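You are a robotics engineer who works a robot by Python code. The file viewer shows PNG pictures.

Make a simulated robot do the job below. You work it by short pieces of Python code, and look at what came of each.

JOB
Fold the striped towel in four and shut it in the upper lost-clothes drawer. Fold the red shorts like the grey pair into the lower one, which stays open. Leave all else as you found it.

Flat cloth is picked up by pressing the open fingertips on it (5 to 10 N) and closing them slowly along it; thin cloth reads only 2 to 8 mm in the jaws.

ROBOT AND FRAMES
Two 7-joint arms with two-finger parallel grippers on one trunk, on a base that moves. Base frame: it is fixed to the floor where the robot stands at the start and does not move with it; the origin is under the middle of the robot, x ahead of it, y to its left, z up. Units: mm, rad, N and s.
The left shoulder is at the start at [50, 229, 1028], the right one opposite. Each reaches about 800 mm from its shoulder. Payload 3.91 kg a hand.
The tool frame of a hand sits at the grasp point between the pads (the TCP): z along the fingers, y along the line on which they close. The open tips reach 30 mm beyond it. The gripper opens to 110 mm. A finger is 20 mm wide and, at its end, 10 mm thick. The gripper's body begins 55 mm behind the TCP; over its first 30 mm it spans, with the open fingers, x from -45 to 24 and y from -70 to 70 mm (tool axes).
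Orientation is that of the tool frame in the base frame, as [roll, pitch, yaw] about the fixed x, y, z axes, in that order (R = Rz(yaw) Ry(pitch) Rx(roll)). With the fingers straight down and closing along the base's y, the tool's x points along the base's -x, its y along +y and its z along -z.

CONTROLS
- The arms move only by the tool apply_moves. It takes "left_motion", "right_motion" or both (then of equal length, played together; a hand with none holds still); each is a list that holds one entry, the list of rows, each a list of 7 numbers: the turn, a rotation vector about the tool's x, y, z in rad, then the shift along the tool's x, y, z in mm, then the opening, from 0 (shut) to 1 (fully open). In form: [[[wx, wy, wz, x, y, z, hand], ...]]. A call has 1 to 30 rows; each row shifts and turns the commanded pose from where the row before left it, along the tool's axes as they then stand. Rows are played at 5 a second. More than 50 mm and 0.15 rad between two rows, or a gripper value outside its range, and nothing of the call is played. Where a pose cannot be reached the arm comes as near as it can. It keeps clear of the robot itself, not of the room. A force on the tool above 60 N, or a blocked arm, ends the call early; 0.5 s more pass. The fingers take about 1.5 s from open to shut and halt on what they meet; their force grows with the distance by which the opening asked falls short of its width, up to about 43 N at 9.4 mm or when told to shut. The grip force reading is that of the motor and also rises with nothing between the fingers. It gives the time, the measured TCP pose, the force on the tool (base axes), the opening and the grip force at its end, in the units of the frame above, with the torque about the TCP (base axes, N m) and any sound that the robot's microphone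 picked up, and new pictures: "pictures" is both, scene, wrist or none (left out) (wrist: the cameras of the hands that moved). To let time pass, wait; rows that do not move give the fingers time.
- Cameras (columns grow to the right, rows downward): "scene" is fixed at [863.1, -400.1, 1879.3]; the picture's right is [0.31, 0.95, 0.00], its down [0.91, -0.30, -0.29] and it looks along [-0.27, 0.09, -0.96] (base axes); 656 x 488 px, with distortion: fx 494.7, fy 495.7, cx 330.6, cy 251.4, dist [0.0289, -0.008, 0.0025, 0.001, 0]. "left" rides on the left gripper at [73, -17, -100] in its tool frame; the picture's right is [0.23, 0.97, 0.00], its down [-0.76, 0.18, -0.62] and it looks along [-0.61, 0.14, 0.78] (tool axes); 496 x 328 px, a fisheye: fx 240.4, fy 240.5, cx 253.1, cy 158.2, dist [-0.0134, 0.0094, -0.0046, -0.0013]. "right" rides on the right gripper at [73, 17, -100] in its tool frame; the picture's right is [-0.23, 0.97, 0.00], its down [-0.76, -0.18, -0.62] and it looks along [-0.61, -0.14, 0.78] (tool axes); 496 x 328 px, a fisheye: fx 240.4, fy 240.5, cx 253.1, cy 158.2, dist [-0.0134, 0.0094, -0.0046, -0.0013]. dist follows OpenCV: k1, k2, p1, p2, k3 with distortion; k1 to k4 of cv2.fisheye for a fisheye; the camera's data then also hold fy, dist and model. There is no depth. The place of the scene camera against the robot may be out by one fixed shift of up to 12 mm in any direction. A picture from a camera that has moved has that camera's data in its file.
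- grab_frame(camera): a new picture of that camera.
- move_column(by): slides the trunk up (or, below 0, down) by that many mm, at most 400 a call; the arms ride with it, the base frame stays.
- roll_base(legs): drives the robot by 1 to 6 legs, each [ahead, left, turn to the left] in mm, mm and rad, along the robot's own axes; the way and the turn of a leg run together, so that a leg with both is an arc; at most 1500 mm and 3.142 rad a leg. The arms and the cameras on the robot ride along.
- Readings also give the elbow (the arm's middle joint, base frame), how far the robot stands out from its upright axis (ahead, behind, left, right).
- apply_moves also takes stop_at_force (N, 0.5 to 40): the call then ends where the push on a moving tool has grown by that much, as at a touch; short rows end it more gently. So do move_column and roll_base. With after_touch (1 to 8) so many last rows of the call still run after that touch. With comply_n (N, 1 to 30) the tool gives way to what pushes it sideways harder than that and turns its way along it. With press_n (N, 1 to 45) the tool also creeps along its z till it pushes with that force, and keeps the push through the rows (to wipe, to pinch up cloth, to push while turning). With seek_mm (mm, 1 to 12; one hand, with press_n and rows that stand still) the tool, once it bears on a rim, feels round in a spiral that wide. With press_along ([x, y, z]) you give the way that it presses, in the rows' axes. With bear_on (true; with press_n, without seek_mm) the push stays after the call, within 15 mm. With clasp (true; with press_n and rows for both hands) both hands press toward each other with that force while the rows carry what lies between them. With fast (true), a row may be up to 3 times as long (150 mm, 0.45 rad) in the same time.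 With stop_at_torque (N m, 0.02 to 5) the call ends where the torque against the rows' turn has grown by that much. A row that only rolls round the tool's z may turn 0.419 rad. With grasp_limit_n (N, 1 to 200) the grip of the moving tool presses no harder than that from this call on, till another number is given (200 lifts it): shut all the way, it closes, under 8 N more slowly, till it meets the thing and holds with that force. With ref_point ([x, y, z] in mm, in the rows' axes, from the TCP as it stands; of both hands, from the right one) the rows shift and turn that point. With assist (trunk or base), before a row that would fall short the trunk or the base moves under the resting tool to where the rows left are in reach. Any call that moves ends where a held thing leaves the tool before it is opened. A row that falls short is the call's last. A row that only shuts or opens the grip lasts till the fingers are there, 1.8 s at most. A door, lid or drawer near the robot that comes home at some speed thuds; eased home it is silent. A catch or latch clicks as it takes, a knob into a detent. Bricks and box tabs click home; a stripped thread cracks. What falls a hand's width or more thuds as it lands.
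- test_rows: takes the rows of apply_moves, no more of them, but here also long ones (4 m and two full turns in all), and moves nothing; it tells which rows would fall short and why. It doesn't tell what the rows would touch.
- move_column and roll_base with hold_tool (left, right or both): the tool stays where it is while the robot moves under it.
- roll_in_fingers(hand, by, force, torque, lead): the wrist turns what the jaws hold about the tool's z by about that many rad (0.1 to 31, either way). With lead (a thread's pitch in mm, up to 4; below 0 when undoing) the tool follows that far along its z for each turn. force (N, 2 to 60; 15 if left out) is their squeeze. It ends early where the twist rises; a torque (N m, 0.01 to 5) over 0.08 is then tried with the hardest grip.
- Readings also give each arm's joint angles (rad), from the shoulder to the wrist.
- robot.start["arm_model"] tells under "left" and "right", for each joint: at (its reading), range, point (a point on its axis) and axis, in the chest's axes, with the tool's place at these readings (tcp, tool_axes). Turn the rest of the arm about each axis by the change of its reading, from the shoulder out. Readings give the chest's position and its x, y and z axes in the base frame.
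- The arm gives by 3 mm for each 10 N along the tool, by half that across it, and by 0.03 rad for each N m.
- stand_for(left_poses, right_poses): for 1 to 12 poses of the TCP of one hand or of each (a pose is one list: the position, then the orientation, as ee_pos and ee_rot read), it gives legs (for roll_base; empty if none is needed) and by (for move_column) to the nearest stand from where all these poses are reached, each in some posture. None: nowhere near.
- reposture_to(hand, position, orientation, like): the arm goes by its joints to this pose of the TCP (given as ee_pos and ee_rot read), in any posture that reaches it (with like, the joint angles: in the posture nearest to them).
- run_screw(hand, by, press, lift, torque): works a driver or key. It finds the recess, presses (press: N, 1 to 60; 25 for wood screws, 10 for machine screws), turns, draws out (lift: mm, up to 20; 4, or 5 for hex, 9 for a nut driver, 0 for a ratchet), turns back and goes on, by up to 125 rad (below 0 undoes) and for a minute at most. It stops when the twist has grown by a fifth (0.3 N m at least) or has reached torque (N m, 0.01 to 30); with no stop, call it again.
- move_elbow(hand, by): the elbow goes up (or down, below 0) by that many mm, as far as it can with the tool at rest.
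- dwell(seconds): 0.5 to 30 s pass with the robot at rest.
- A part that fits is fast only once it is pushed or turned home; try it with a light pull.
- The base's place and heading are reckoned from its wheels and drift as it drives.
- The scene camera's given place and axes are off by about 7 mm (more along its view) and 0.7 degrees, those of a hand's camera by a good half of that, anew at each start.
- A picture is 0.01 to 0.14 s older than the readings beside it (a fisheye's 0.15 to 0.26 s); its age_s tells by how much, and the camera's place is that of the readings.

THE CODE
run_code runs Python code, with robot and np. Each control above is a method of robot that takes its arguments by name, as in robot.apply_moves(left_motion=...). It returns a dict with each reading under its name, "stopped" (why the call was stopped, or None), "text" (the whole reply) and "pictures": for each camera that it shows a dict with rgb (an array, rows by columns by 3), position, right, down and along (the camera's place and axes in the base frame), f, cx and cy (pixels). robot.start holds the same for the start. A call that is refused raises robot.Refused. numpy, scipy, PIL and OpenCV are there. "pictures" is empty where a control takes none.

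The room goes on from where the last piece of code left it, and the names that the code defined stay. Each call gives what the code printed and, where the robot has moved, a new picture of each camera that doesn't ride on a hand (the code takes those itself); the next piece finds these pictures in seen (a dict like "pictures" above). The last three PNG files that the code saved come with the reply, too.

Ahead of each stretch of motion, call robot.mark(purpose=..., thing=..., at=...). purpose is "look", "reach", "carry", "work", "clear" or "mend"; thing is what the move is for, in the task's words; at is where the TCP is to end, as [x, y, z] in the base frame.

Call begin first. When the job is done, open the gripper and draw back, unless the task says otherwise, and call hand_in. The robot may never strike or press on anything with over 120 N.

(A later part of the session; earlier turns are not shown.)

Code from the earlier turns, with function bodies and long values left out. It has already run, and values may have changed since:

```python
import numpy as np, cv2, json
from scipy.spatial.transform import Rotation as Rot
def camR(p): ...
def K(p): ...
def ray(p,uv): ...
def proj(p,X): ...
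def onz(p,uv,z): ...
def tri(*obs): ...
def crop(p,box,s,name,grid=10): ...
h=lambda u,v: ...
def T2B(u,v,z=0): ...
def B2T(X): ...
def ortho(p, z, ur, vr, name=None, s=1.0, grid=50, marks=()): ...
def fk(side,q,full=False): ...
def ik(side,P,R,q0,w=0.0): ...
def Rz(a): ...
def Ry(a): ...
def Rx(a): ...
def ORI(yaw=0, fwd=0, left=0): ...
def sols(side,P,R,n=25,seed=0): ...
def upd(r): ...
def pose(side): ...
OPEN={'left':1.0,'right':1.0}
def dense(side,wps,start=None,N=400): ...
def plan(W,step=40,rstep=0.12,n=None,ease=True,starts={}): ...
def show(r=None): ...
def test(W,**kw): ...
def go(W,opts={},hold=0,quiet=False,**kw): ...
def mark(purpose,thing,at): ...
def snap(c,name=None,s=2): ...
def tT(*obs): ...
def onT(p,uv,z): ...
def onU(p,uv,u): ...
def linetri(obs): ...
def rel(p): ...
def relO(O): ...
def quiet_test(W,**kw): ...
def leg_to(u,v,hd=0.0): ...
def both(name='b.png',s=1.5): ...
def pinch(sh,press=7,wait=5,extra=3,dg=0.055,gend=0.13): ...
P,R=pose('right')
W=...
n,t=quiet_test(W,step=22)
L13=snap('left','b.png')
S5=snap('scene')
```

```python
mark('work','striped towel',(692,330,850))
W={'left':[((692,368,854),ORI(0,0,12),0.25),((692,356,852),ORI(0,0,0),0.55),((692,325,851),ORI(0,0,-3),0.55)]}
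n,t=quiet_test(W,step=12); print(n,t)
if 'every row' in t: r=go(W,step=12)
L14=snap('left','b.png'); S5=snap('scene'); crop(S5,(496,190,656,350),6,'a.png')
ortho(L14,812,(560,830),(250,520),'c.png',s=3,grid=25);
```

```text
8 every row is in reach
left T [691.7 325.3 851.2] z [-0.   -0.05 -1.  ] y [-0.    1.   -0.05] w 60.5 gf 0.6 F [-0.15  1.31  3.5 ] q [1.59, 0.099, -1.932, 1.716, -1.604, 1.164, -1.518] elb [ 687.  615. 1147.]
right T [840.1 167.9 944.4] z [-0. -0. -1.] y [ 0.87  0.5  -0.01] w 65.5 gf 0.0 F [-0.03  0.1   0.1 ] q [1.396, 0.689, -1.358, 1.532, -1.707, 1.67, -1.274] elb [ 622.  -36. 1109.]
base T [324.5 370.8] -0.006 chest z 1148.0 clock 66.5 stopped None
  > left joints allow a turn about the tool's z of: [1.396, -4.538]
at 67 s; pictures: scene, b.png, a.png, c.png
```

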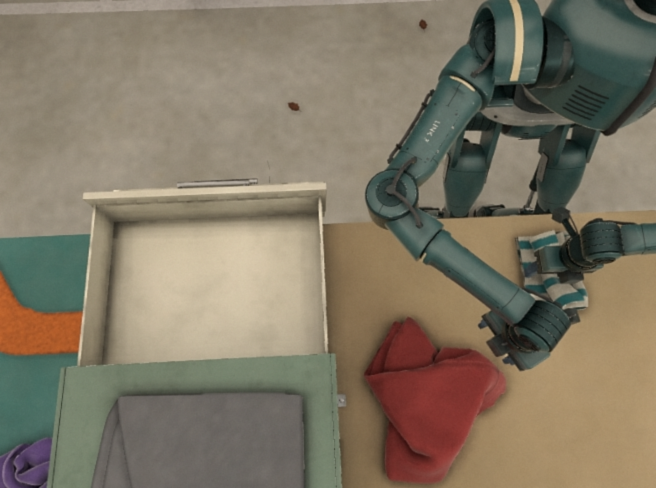

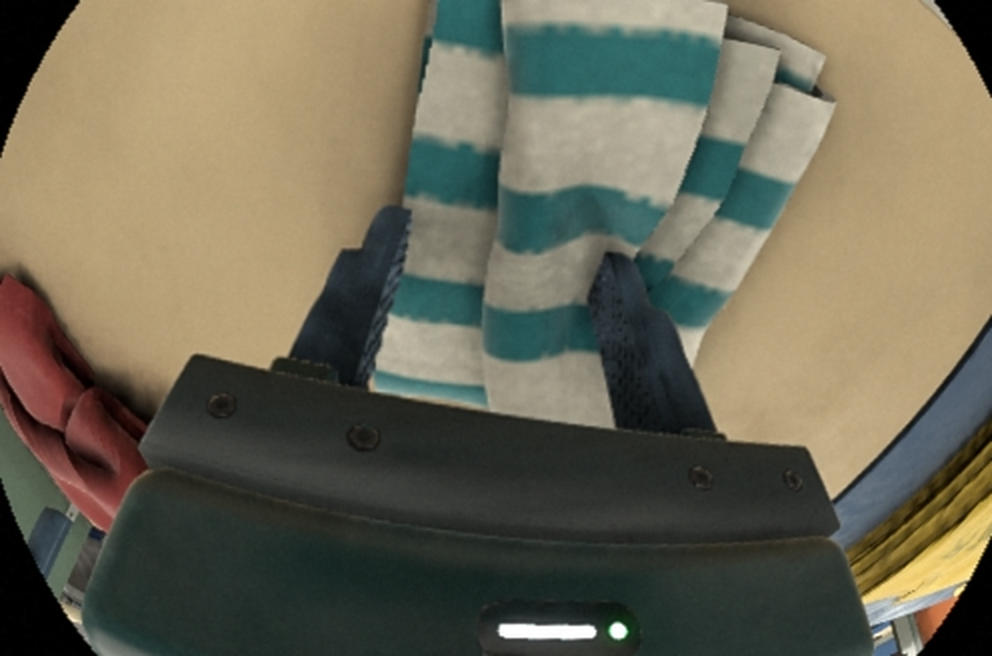

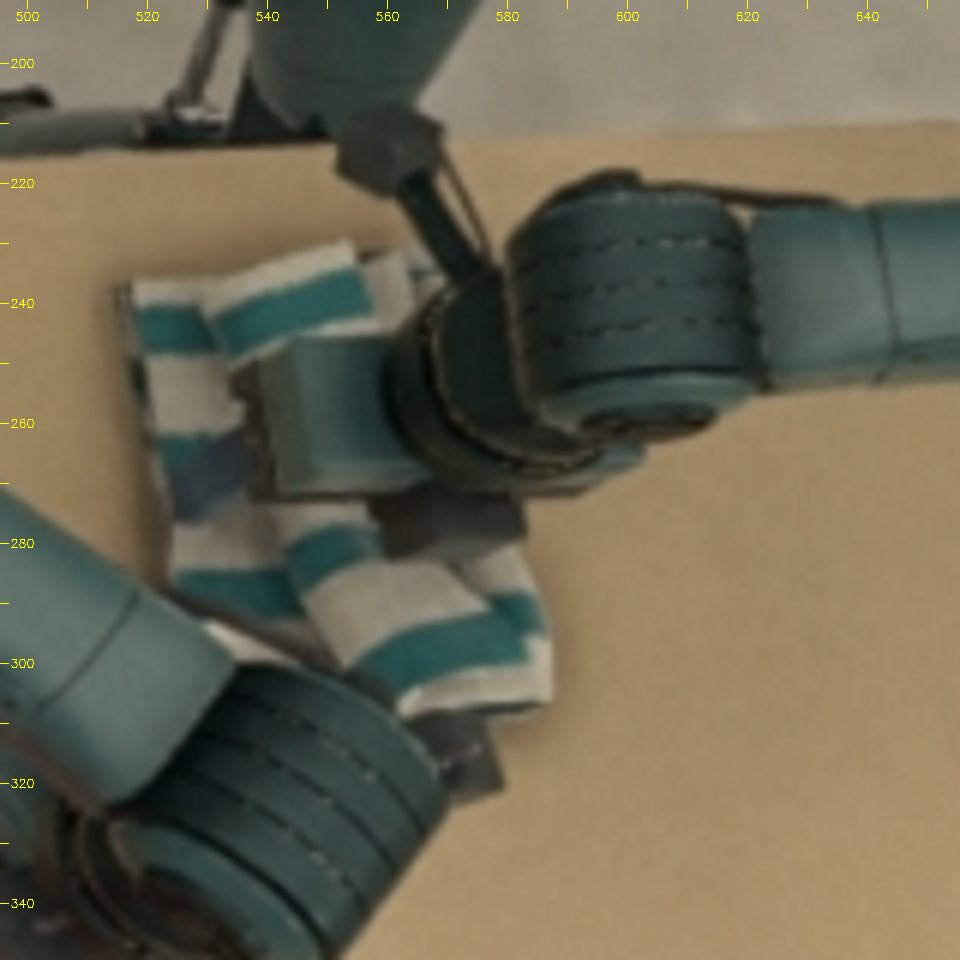

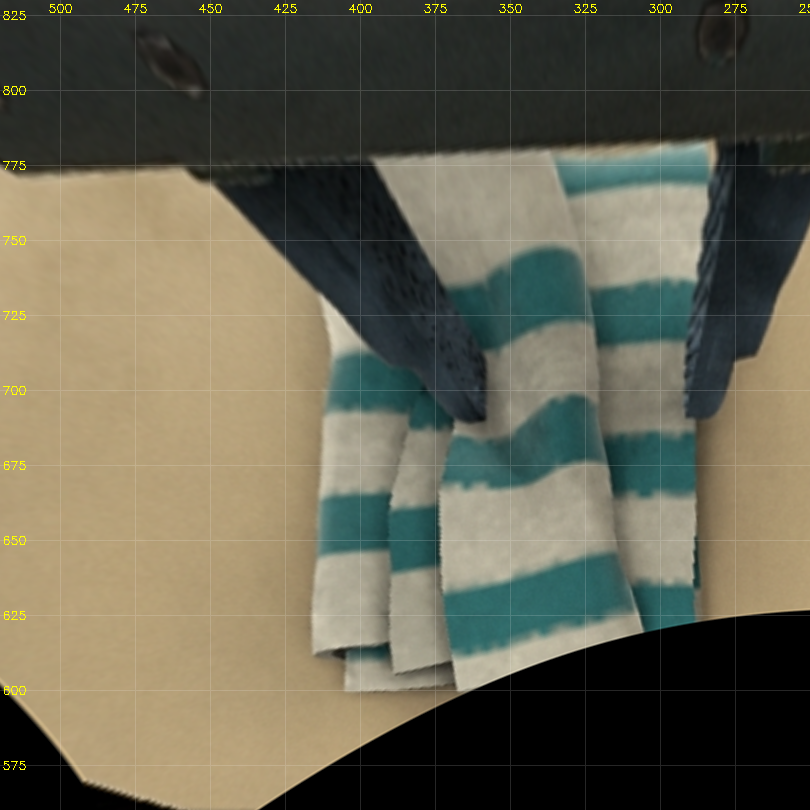

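```python
mark('mend','striped towel',(692,398,846))
W={'left':[((692,327,880),ORI(0,0,-3),0.5),((690,365,898),ORI(0,0,-3),0.25),((688,397,885),ORI(0,0,-3),0.0)]}
r=go(W,step=20)
L15=snap('left','b.png'); S5=snap('scene'); crop(S5,(496,190,656,350),6,'a.png')
ortho(L15,818,(560,830),(250,520),'c.png',s=3,grid=25);
```

```text
left T [687.9 397.3 883.5] z [-0.   -0.06 -1.  ] y [-0.    1.   -0.06] w 0.0 gf 32.4 F [-0.06 -0.53 -0.1 ] q [1.669, 0.353, -1.92, 1.948, -1.6, 1.185, -1.552] elb [ 674.  693. 1170.]
right T [840.1 167.7 944.2] z [-0.01 -0.   -1.  ] y [ 0.87  0.5  -0.01] w 65.5 gf 0.1 F [-0.03  0.1   0.2 ] q [1.396, 0.689, -1.358, 1.532, -1.707, 1.67, -1.274] elb [ 622.  -36. 1109.]
base T [324.5 370.8] -0.006 chest z 1147.9 clock 68.3 stopped None
  > left joints allow a turn about the tool's z of: [1.396, -4.538]
at 68 s; pictures: scene, b.png, a.png, c.png
```

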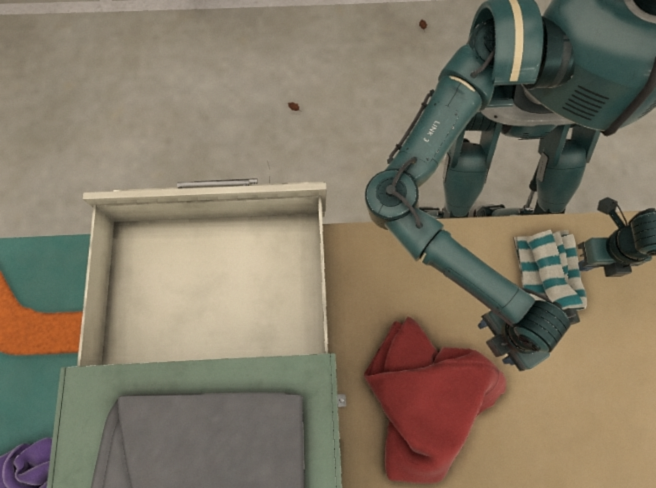

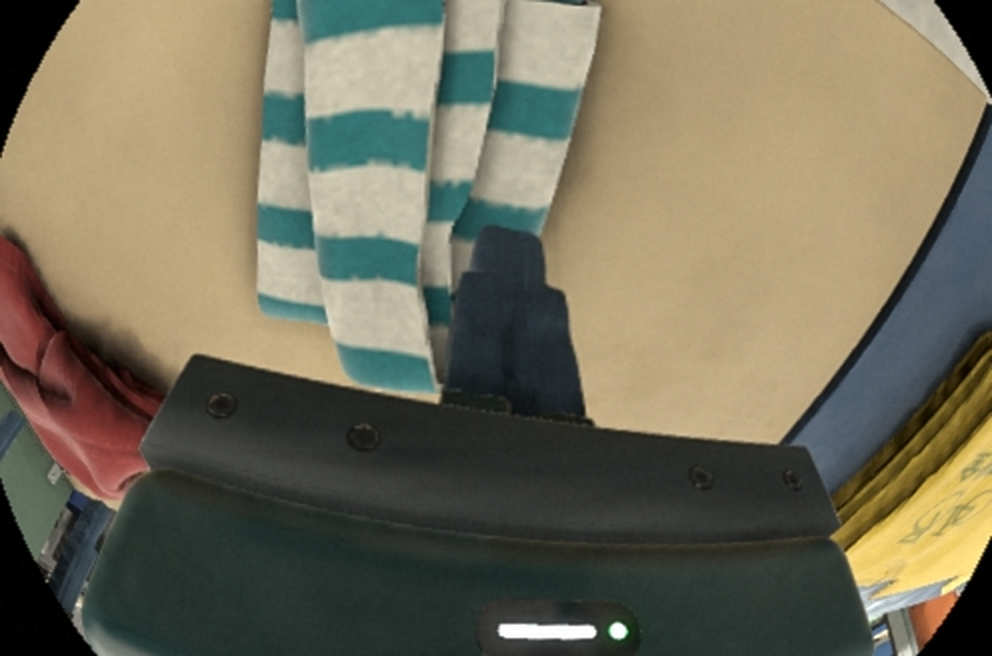

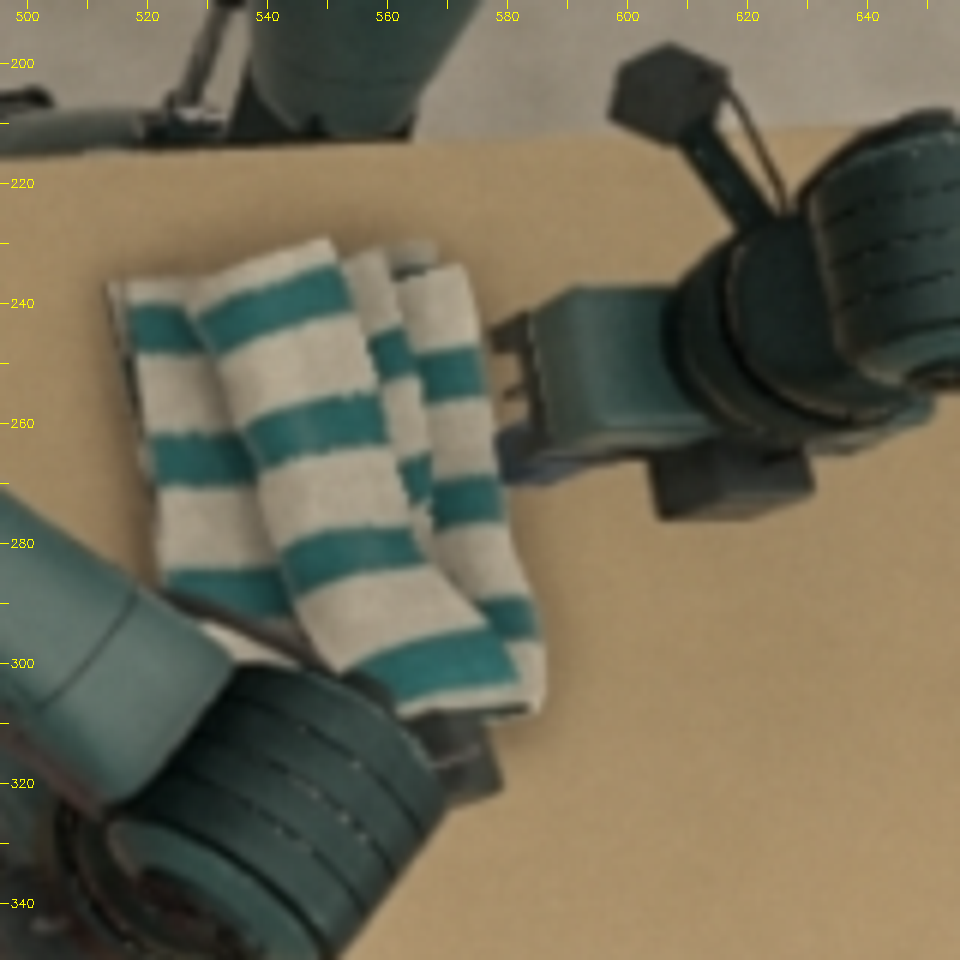

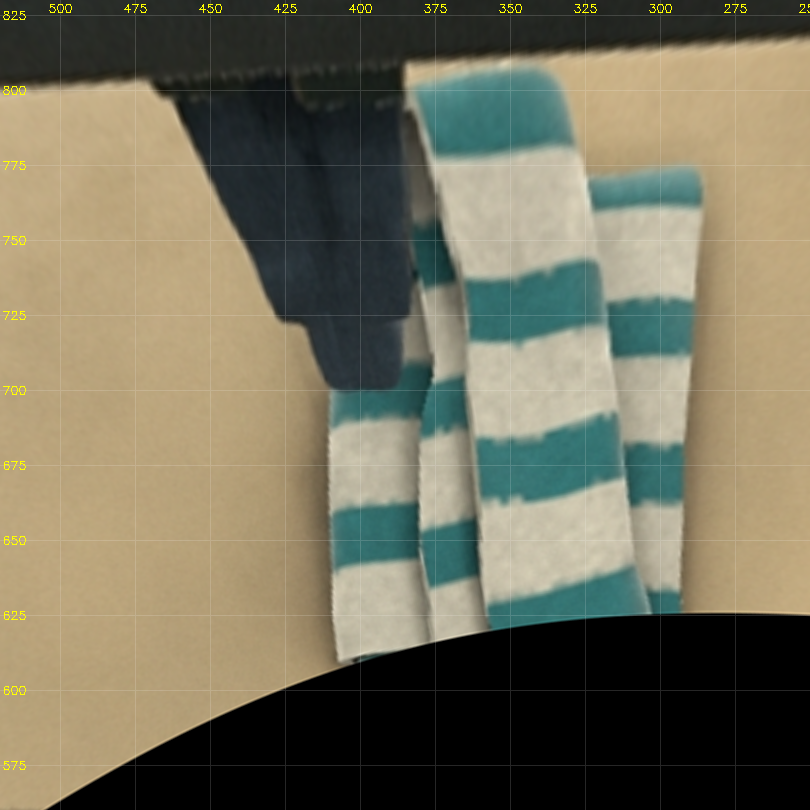

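```python
mark('mend','striped towel',(697,296,837))
W={'left':[((694,345,895),ORI(0,0,0),0.0),((697,299,878),ORI(0,0,3),0.0),((697,296,842),ORI(0,0,3),0.0)]}
n,t=quiet_test(W,step=22); print(n,t)
if 'every row' in t:
    r=go(W,step=22,quiet=True)
    r=upd(robot.apply_moves(left_motion=[[[0]*7]*5],press_n=5)); show(r)
L16=snap('left','b.png')
ortho(L16,815,(560,830),(250,520),'c.png',s=3,grid=25);
```

```text
9 every row is in reach
left T [696.5 296.2 835.5] z [ 0.01  0.05 -1.  ] y [0.01 1.   0.05] w 0.0 gf 32.8 F [-0.27  0.24  4.6 ] q [1.566, -0.066, -1.958, 1.531, -1.564, 1.237, -1.545] elb [ 684.  564. 1138.]
right T [840.  167.9 944.3] z [-0. -0. -1.] y [ 0.87  0.5  -0.01] w 65.5 gf 0.0 F [0.1  0.03 0.2 ] q [1.398, 0.689, -1.358, 1.532, -1.707, 1.672, -1.274] elb [ 622.  -36. 1108.]
base T [324.5 370.8] -0.006 chest z 1147.5 clock 71.9 stopped None
  > left joints allow a turn about the tool's z of: [1.396, -4.538]
at 72 s; pictures: scene, b.png, c.png
```

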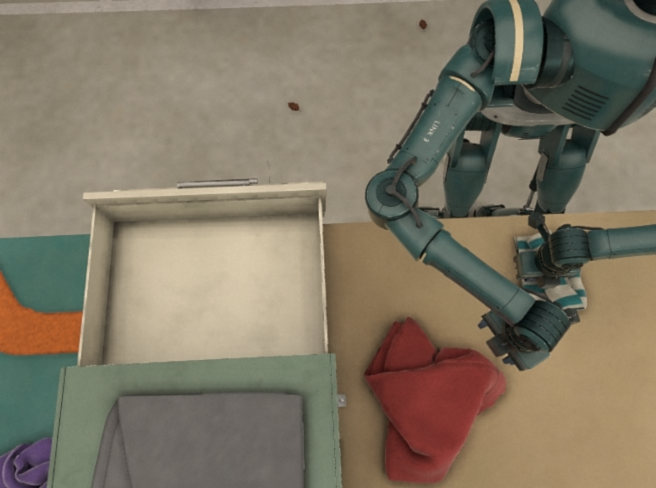

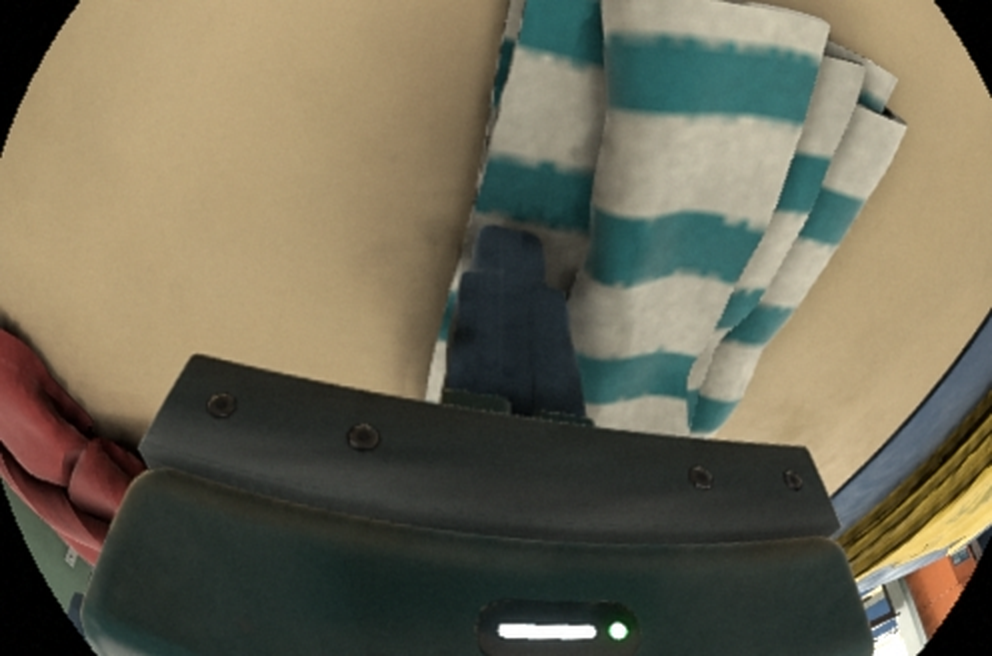

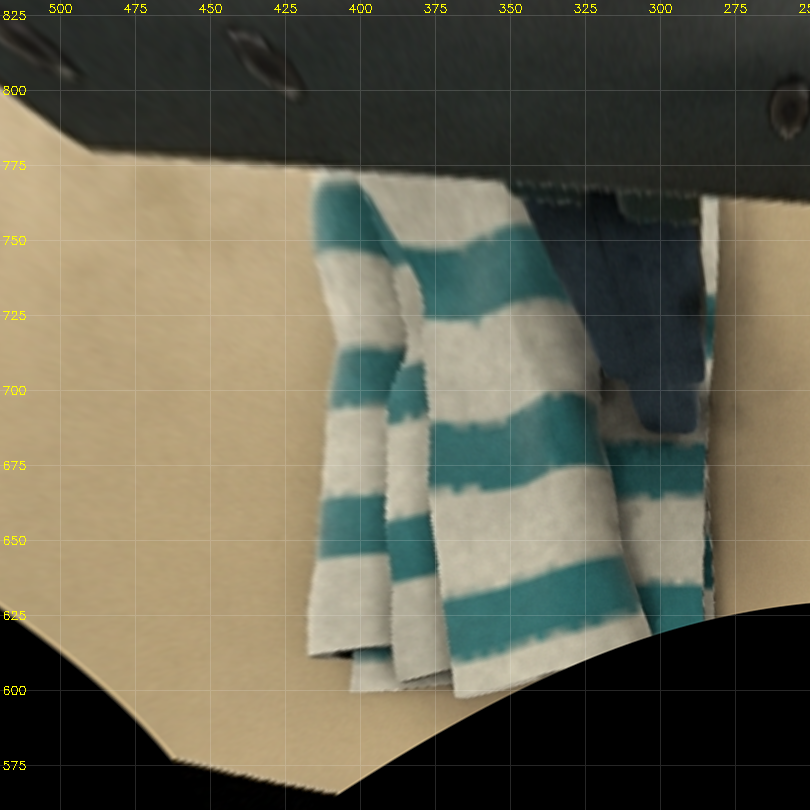

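```python
n=4; g1=27/110; d=27/2/n
ml=[[0,0,0,0,d,0,g1*(i+1)/n] for i in range(n)]+[[0,0,0,0,0,0,g1]]
r=upd(robot.apply_moves(left_motion=[ml],press_n=5)); OPEN['left']=g1; show(r)
L17=snap('left','b.png')
ortho(L17,815,(560,830),(250,520),'c.png',s=3,grid=25);
```

```text
left T [696.9 308.6 836.6] z [ 0.01  0.05 -1.  ] y [0.   1.   0.05] w 27.1 gf 0.1 F [-0.38 -1.66  2.8 ] q [1.574, -0.026, -1.963, 1.578, -1.574, 1.227, -1.538] elb [ 686.  577. 1141.]
right T [840.  167.7 944.2] z [-0. -0. -1.] y [ 0.87  0.5  -0.01] w 65.5 gf 0.0 F [-0.03  0.1   0.1 ] q [1.398, 0.689, -1.358, 1.532, -1.707, 1.672, -1.274] elb [ 622.  -36. 1108.]
base T [324.5 370.7] -0.006 chest z 1147.5 clock 73.1 stopped None
  > left joints allow a turn about the tool's z of: [1.396, -4.538]
at 73 s; pictures: scene, b.png, c.png
```

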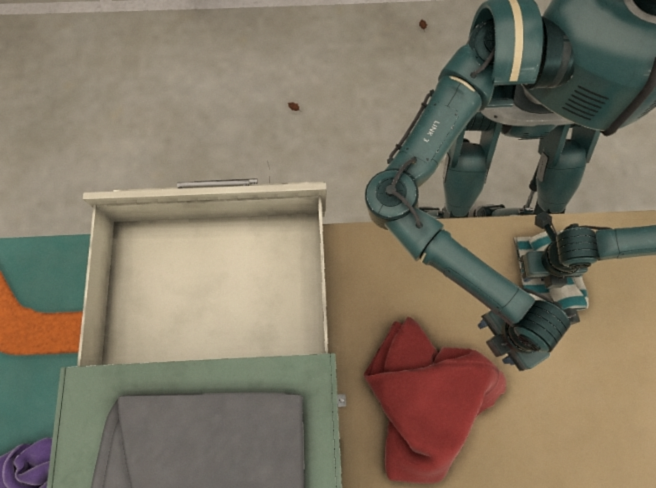

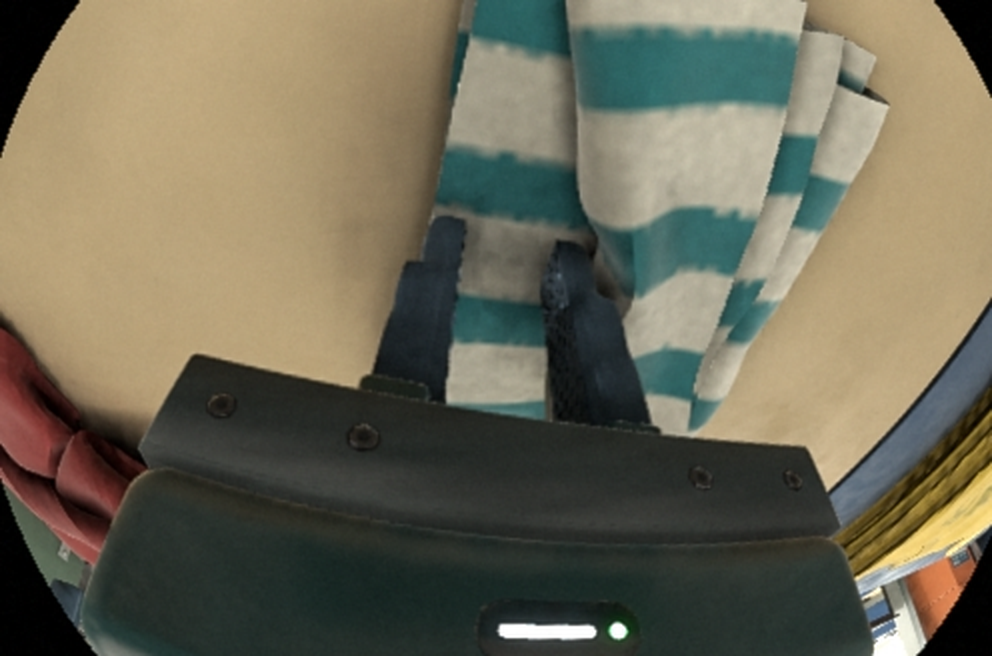

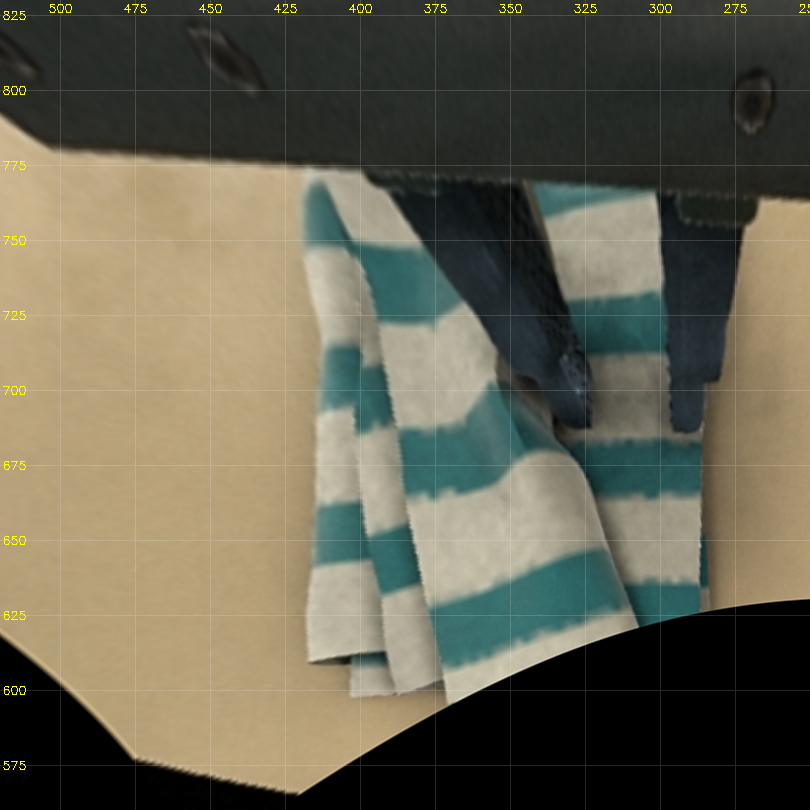

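```python
mark('mend','striped towel',(680,402,845))
W={'left':[((696,305,880),ORI(0,0,2),0.15),((688,355,900),ORI(0,0,0),0.0),((680,403,880),ORI(0,0,-3),0.0)]}
r=go(W,step=22)
L18=snap('left','b.png'); S5=snap('scene'); crop(S5,(496,190,656,350),6,'a.png')
ortho(L18,820,(560,830),(250,520),'c.png',s=3,grid=25);
```

```text
left T [680.  404.3 878.4] z [ 0.   -0.05 -1.  ] y [ 0.    1.   -0.05] w 0.0 gf 33.2 F [-0.09 -0.44 -0.3 ] q [1.669, 0.363, -1.937, 1.984, -1.627, 1.185, -1.527] elb [ 672.  696. 1169.]
right T [840.2 167.8 944.2] z [-0.01 -0.   -1.  ] y [ 0.87  0.5  -0.01] w 65.5 gf 0.1 F [0.07 0.12 0.2 ] q [1.398, 0.689, -1.358, 1.532, -1.707, 1.672, -1.274] elb [ 622.  -36. 1108.]
base T [324.5 370.8] -0.006 chest z 1147.5 clock 75.4 stopped None
  > left joints allow a turn about the tool's z of: [1.396, -4.538]
at 75 s; pictures: scene, b.png, a.png, c.png
```

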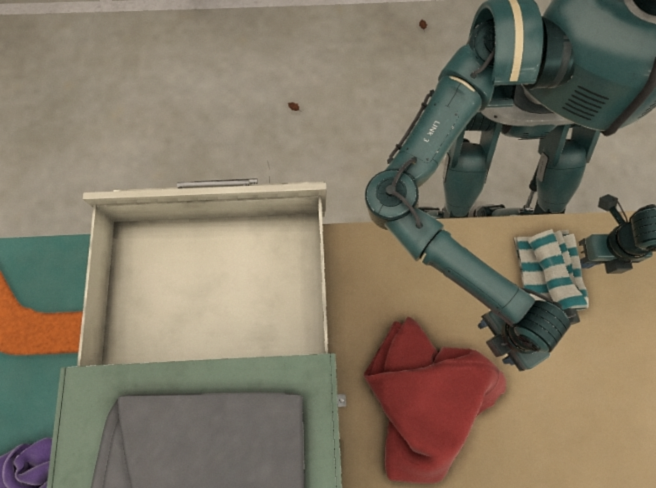

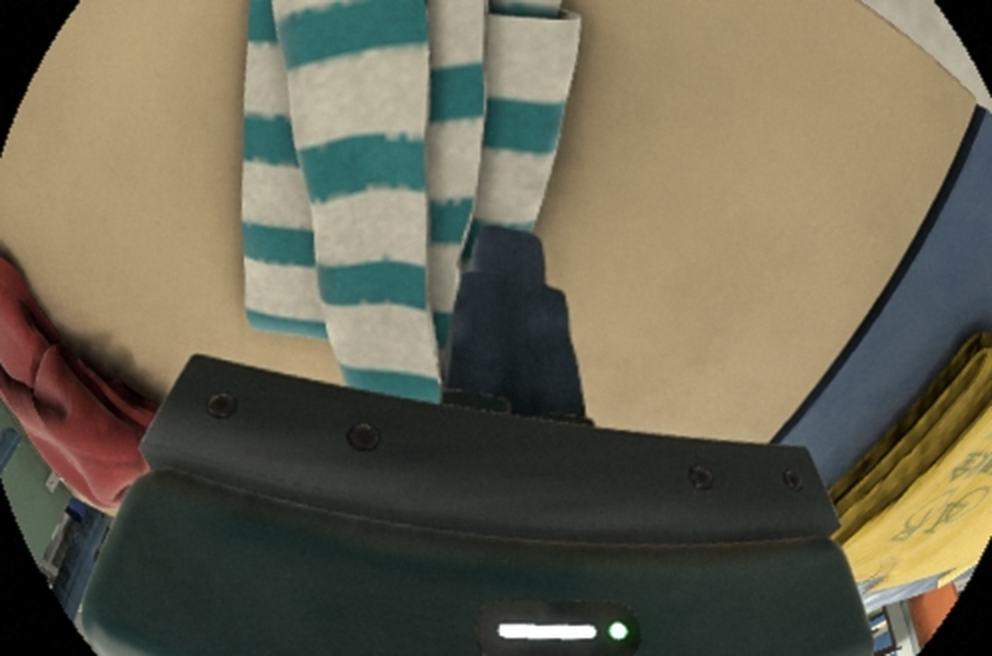

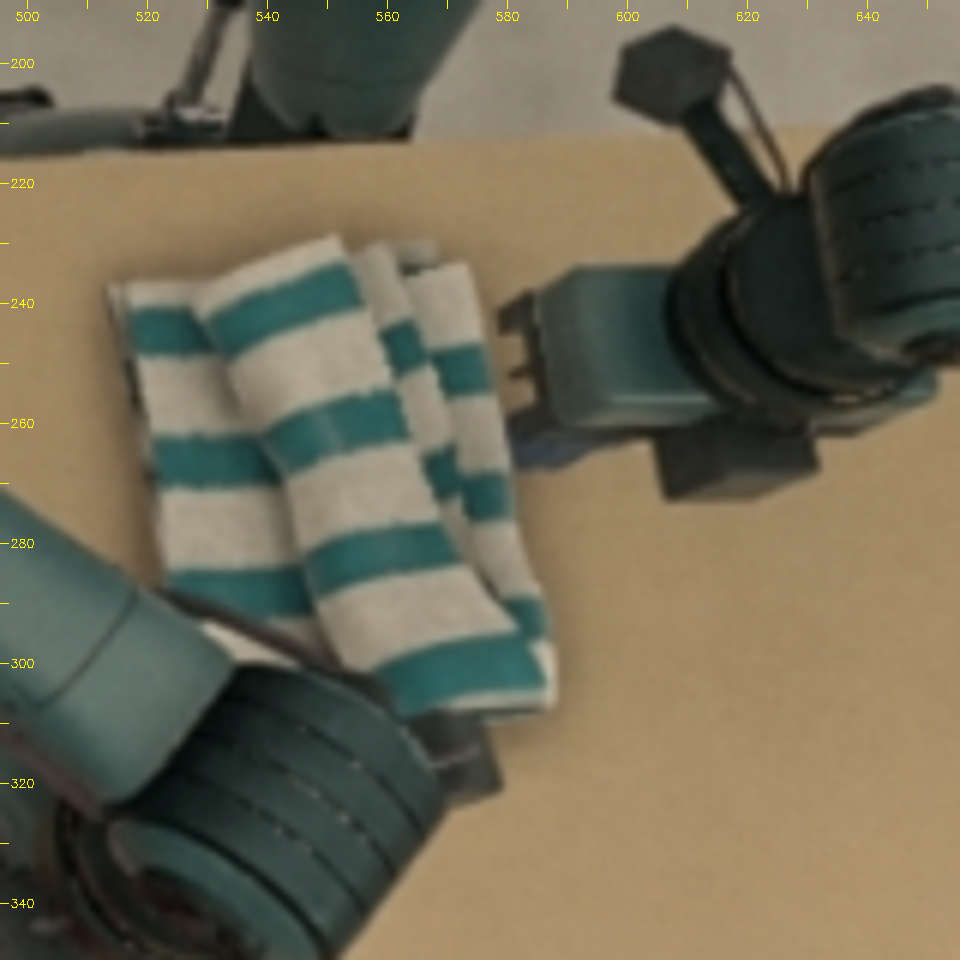

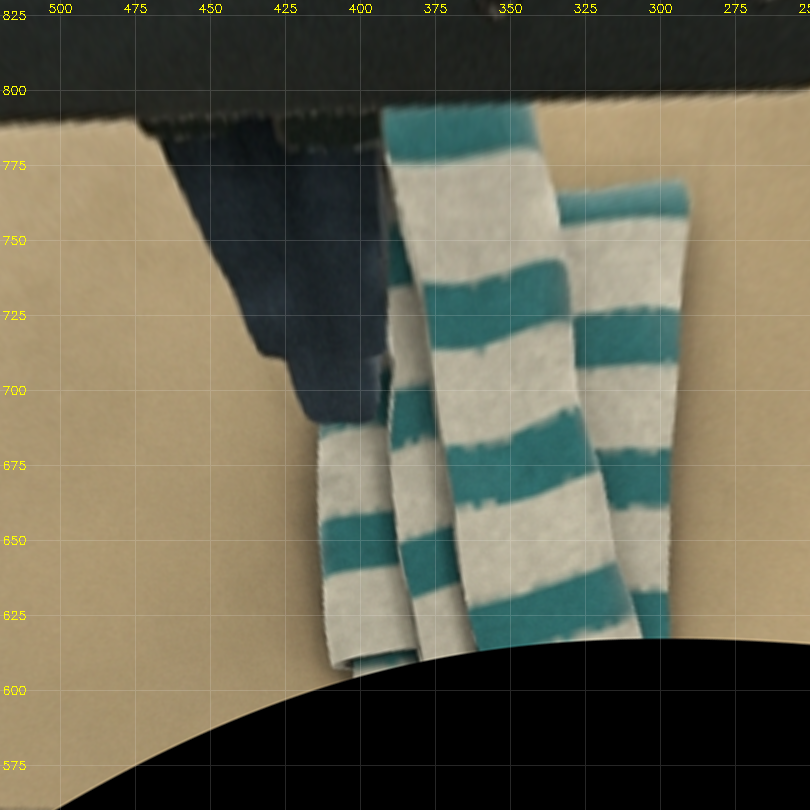

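```python
r=go({'left':[((688,404,848),ORI(0,0,-3),0.0)]},step=20,quiet=True)
n=12; g1=1.0; d=110/2/n
ml=[[0]*7]*5+[[0,0,0,0,-d,0,g1*(i+1)/n] for i in range(n)]+[[0,0,0,0,0,0,g1]]
r=upd(robot.apply_moves(left_motion=[ml],press_n=5)); OPEN['left']=g1; show(r)
L19=snap('left','b.png'); S5=snap('scene'); crop(S5,(496,190,656,350),6,'a.png')
ortho(L19,818,(560,830),(230,500),'c.png',s=3,grid=25);
```

```text
left T [687.6 348.5 838.6] z [-0.   -0.06 -1.  ] y [-0.01  1.   -0.06] w 109.9 gf 0.1 F [0.35 0.61 2.2 ] q [1.564, 0.176, -1.95, 1.784, -1.663, 1.141, -1.506] elb [ 685.  640. 1139.]
right T [840.1 167.8 944.3] z [-0. -0. -1.] y [ 0.87  0.5  -0.01] w 65.5 gf 0.1 F [ 0.15 -0.17  0.1 ] q [1.396, 0.689, -1.358, 1.532, -1.707, 1.67, -1.274] elb [ 622.  -36. 1108.]
base T [324.5 370.8] -0.006 chest z 1147.9 clock 80.5 stopped None
  > left joints allow a turn about the tool's z of: [1.396, -4.538]
at 80 s; pictures: scene, b.png, a.png, c.png
```

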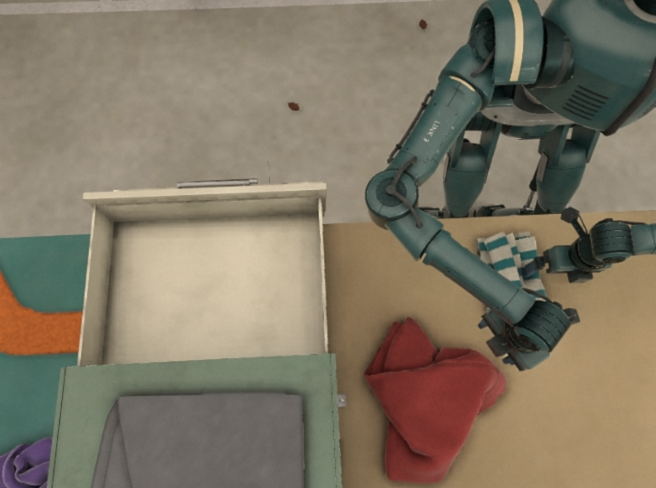

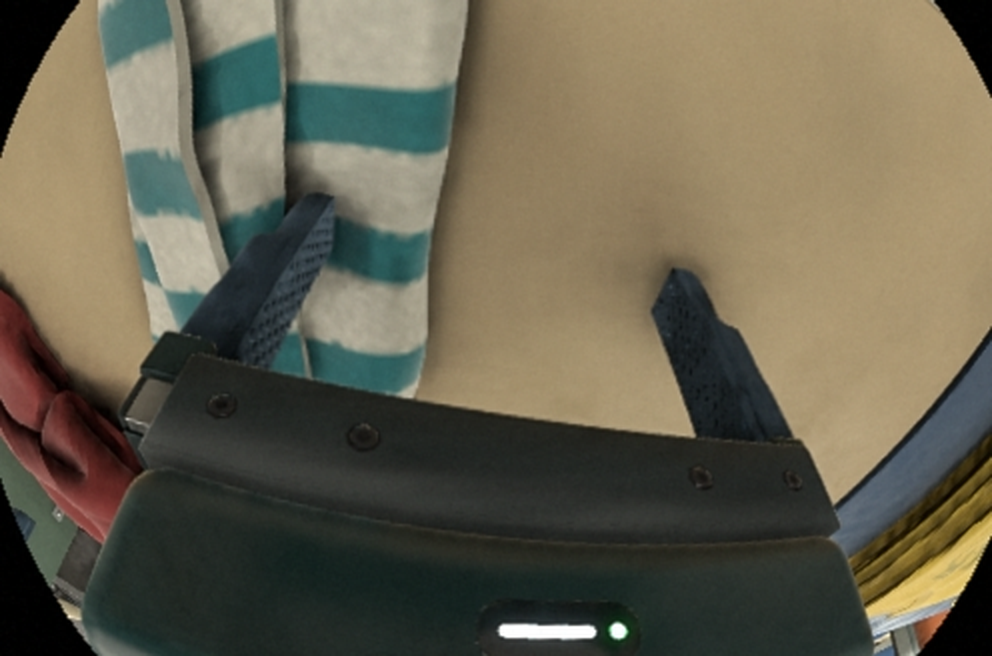

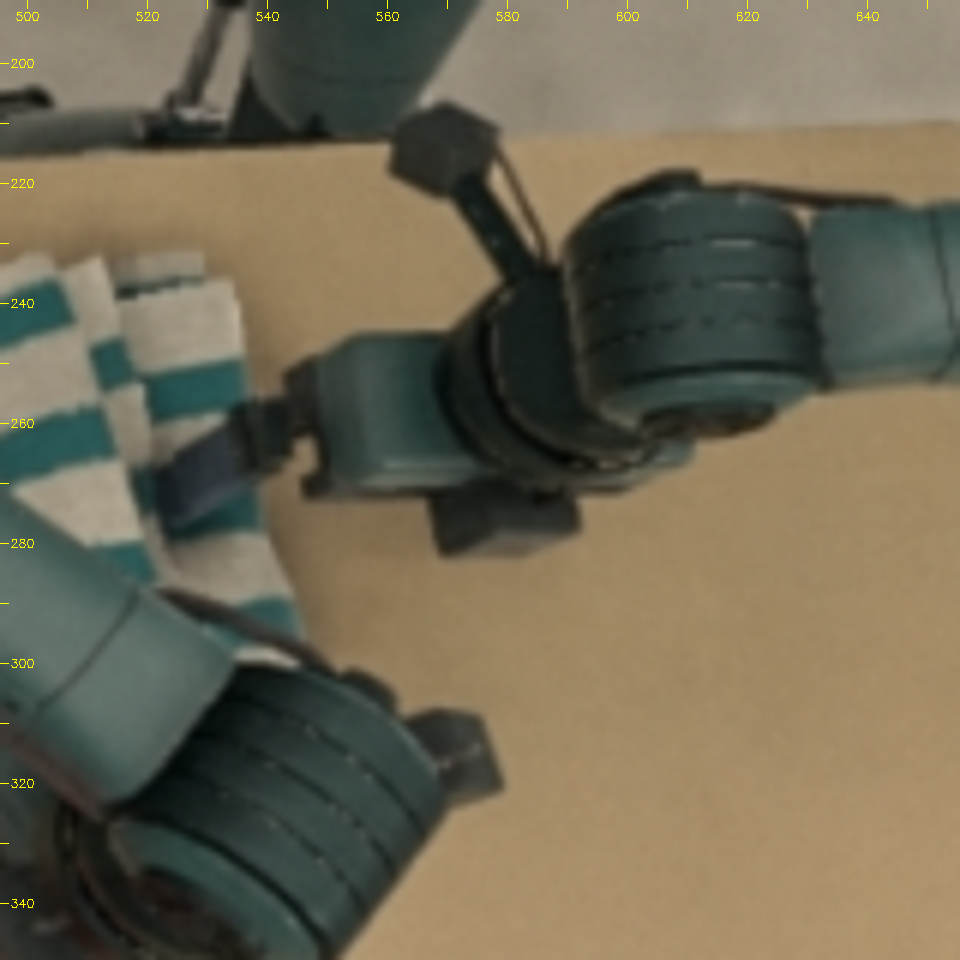

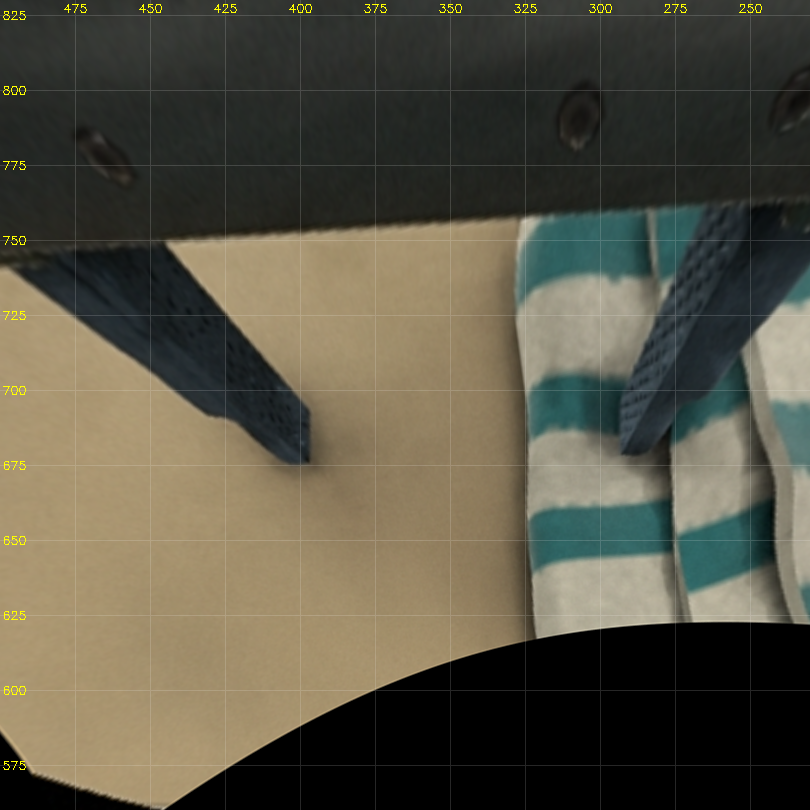

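```python
def tiltfor(w,lift=5.5): return np.degrees(np.arcsin(lift/(w+10)))
w0=14; a0=tiltfor(w0); print(a0)
O=ORI(0,0,-a0); c=np.array([690,310,818.]); tcp=c-O@np.array([0,w0/2+7,30]); print(tcp)
P,R=pose('left')
mark('mend','striped towel',tcp)
W={'left':[(P+[0,0,18],R,0.95),((689,322,866),ORI(0,0,-8),0.5),(tcp+[0,0,14],O,w0/110),(tcp,O,w0/110)]}
n,t=quiet_test(W,step=20); print(n,t)
if 'every row' in t:
    r=go(W,step=20,quiet=True)
    r=upd(robot.apply_moves(left_motion=[[[0,0,0,0,0,0,w0/110]]*5],press_n=7)); show(r)
L20=snap('left','b.png')
ortho(L20,815,(560,830),(150,420),'c.png',s=3,grid=25);
```

```text
13.24801490567695
[690.   303.25 850.41]
9 every row is in reach
left T [690.3 301.1 843. ] z [-0.   -0.22 -0.98] y [ 0.01  0.98 -0.22] w 14.4 gf 0.2 F [0.69 0.5  4.9 ] q [1.51, 0.141, -1.89, 1.73, -1.698, 1.035, -1.522] elb [ 685.  628. 1123.]
right T [840.  167.9 944.3] z [-0. -0. -1.] y [ 0.87  0.5  -0.01] w 65.5 gf 0.0 F [0.1  0.03 0.2 ] q [1.396, 0.689, -1.358, 1.532, -1.707, 1.67, -1.274] elb [ 622.  -36. 1108.]
base T [324.5 370.8] -0.006 chest z 1147.9 clock 84.2 stopped None
  > left joints allow a turn about the tool's z of: [1.396, -5.061]
at 84 s; pictures: scene, b.png, c.png
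```

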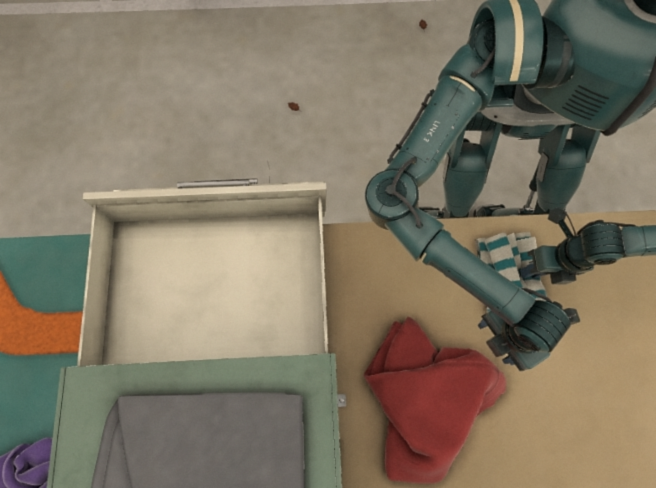

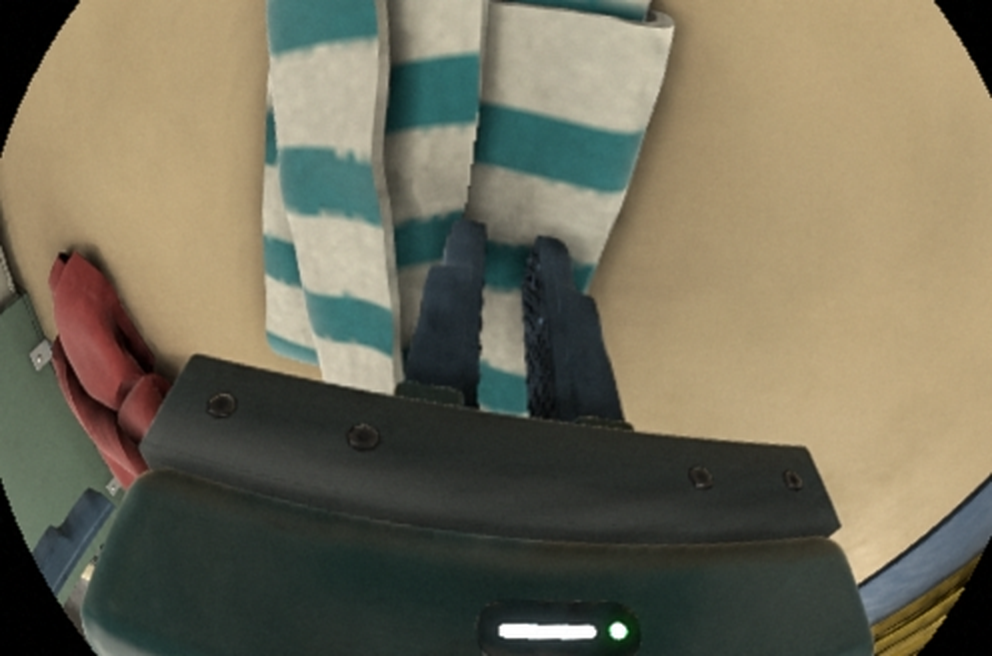

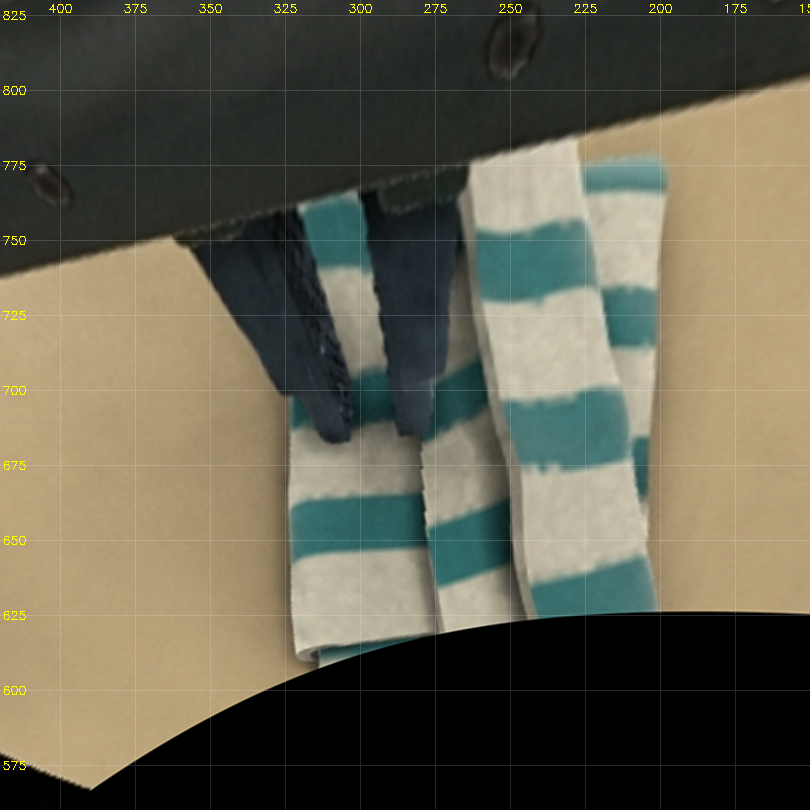

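```python
def stroke(side,w_from,w_to,n,lift=5.5,press=7):
    P,R=pose(side); O=ORI(0,0,-tiltfor(w_from,lift)); c=P+O@np.array([0,w_from/2+7,30]); Pp,Op=P,O; rows=[]
    for w in np.linspace(w_from,w_to,n+1)[1:]:
        O=ORI(0,0,-tiltfor(w,lift)); Pn=c-O@np.array([0,w/2+7,30])
        rows.append([float(a) for a in np.r_[Rot.from_matrix(Op.T@O).as_rotvec(),Op.T@(Pn-Pp),w/110]]); Pp,Op=Pn,O
    rows.append([0,0,0,0,0,0,w_to/110])
    r=upd(robot.apply_moves(**{side+'_motion':[rows]},press_n=press)); OPEN[side]=w_to/110; show(r)
mark('mend','striped towel',(690,248,843))
stroke('left',14,60,7)
L21=snap('left','b.png')
ortho(L21,815,(560,830),(150,420),'c.png',s=3,grid=25);
```

```text
left T [689.8 273.3 843.5] z [-0.   -0.07 -1.  ] y [ 0.01  1.   -0.07] w 59.5 gf 0.0 F [-0.06  1.75  5.3 ] q [1.527, -0.042, -1.892, 1.562, -1.618, 1.183, -1.525] elb [ 684.  571. 1128.]
right T [840.  167.9 944.3] z [-0. -0. -1.] y [ 0.87  0.5  -0.01] w 65.5 gf 0.0 F [ 0.03 -0.1   0.1 ] q [1.396, 0.689, -1.358, 1.532, -1.707, 1.67, -1.274] elb [ 622.  -36. 1108.]
base T [324.5 370.8] -0.006 chest z 1147.9 clock 86.2 stopped None
  > left joints allow a turn about the tool's z of: [1.396, -4.538]
at 86 s; pictures: scene, b.png, c.png
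```

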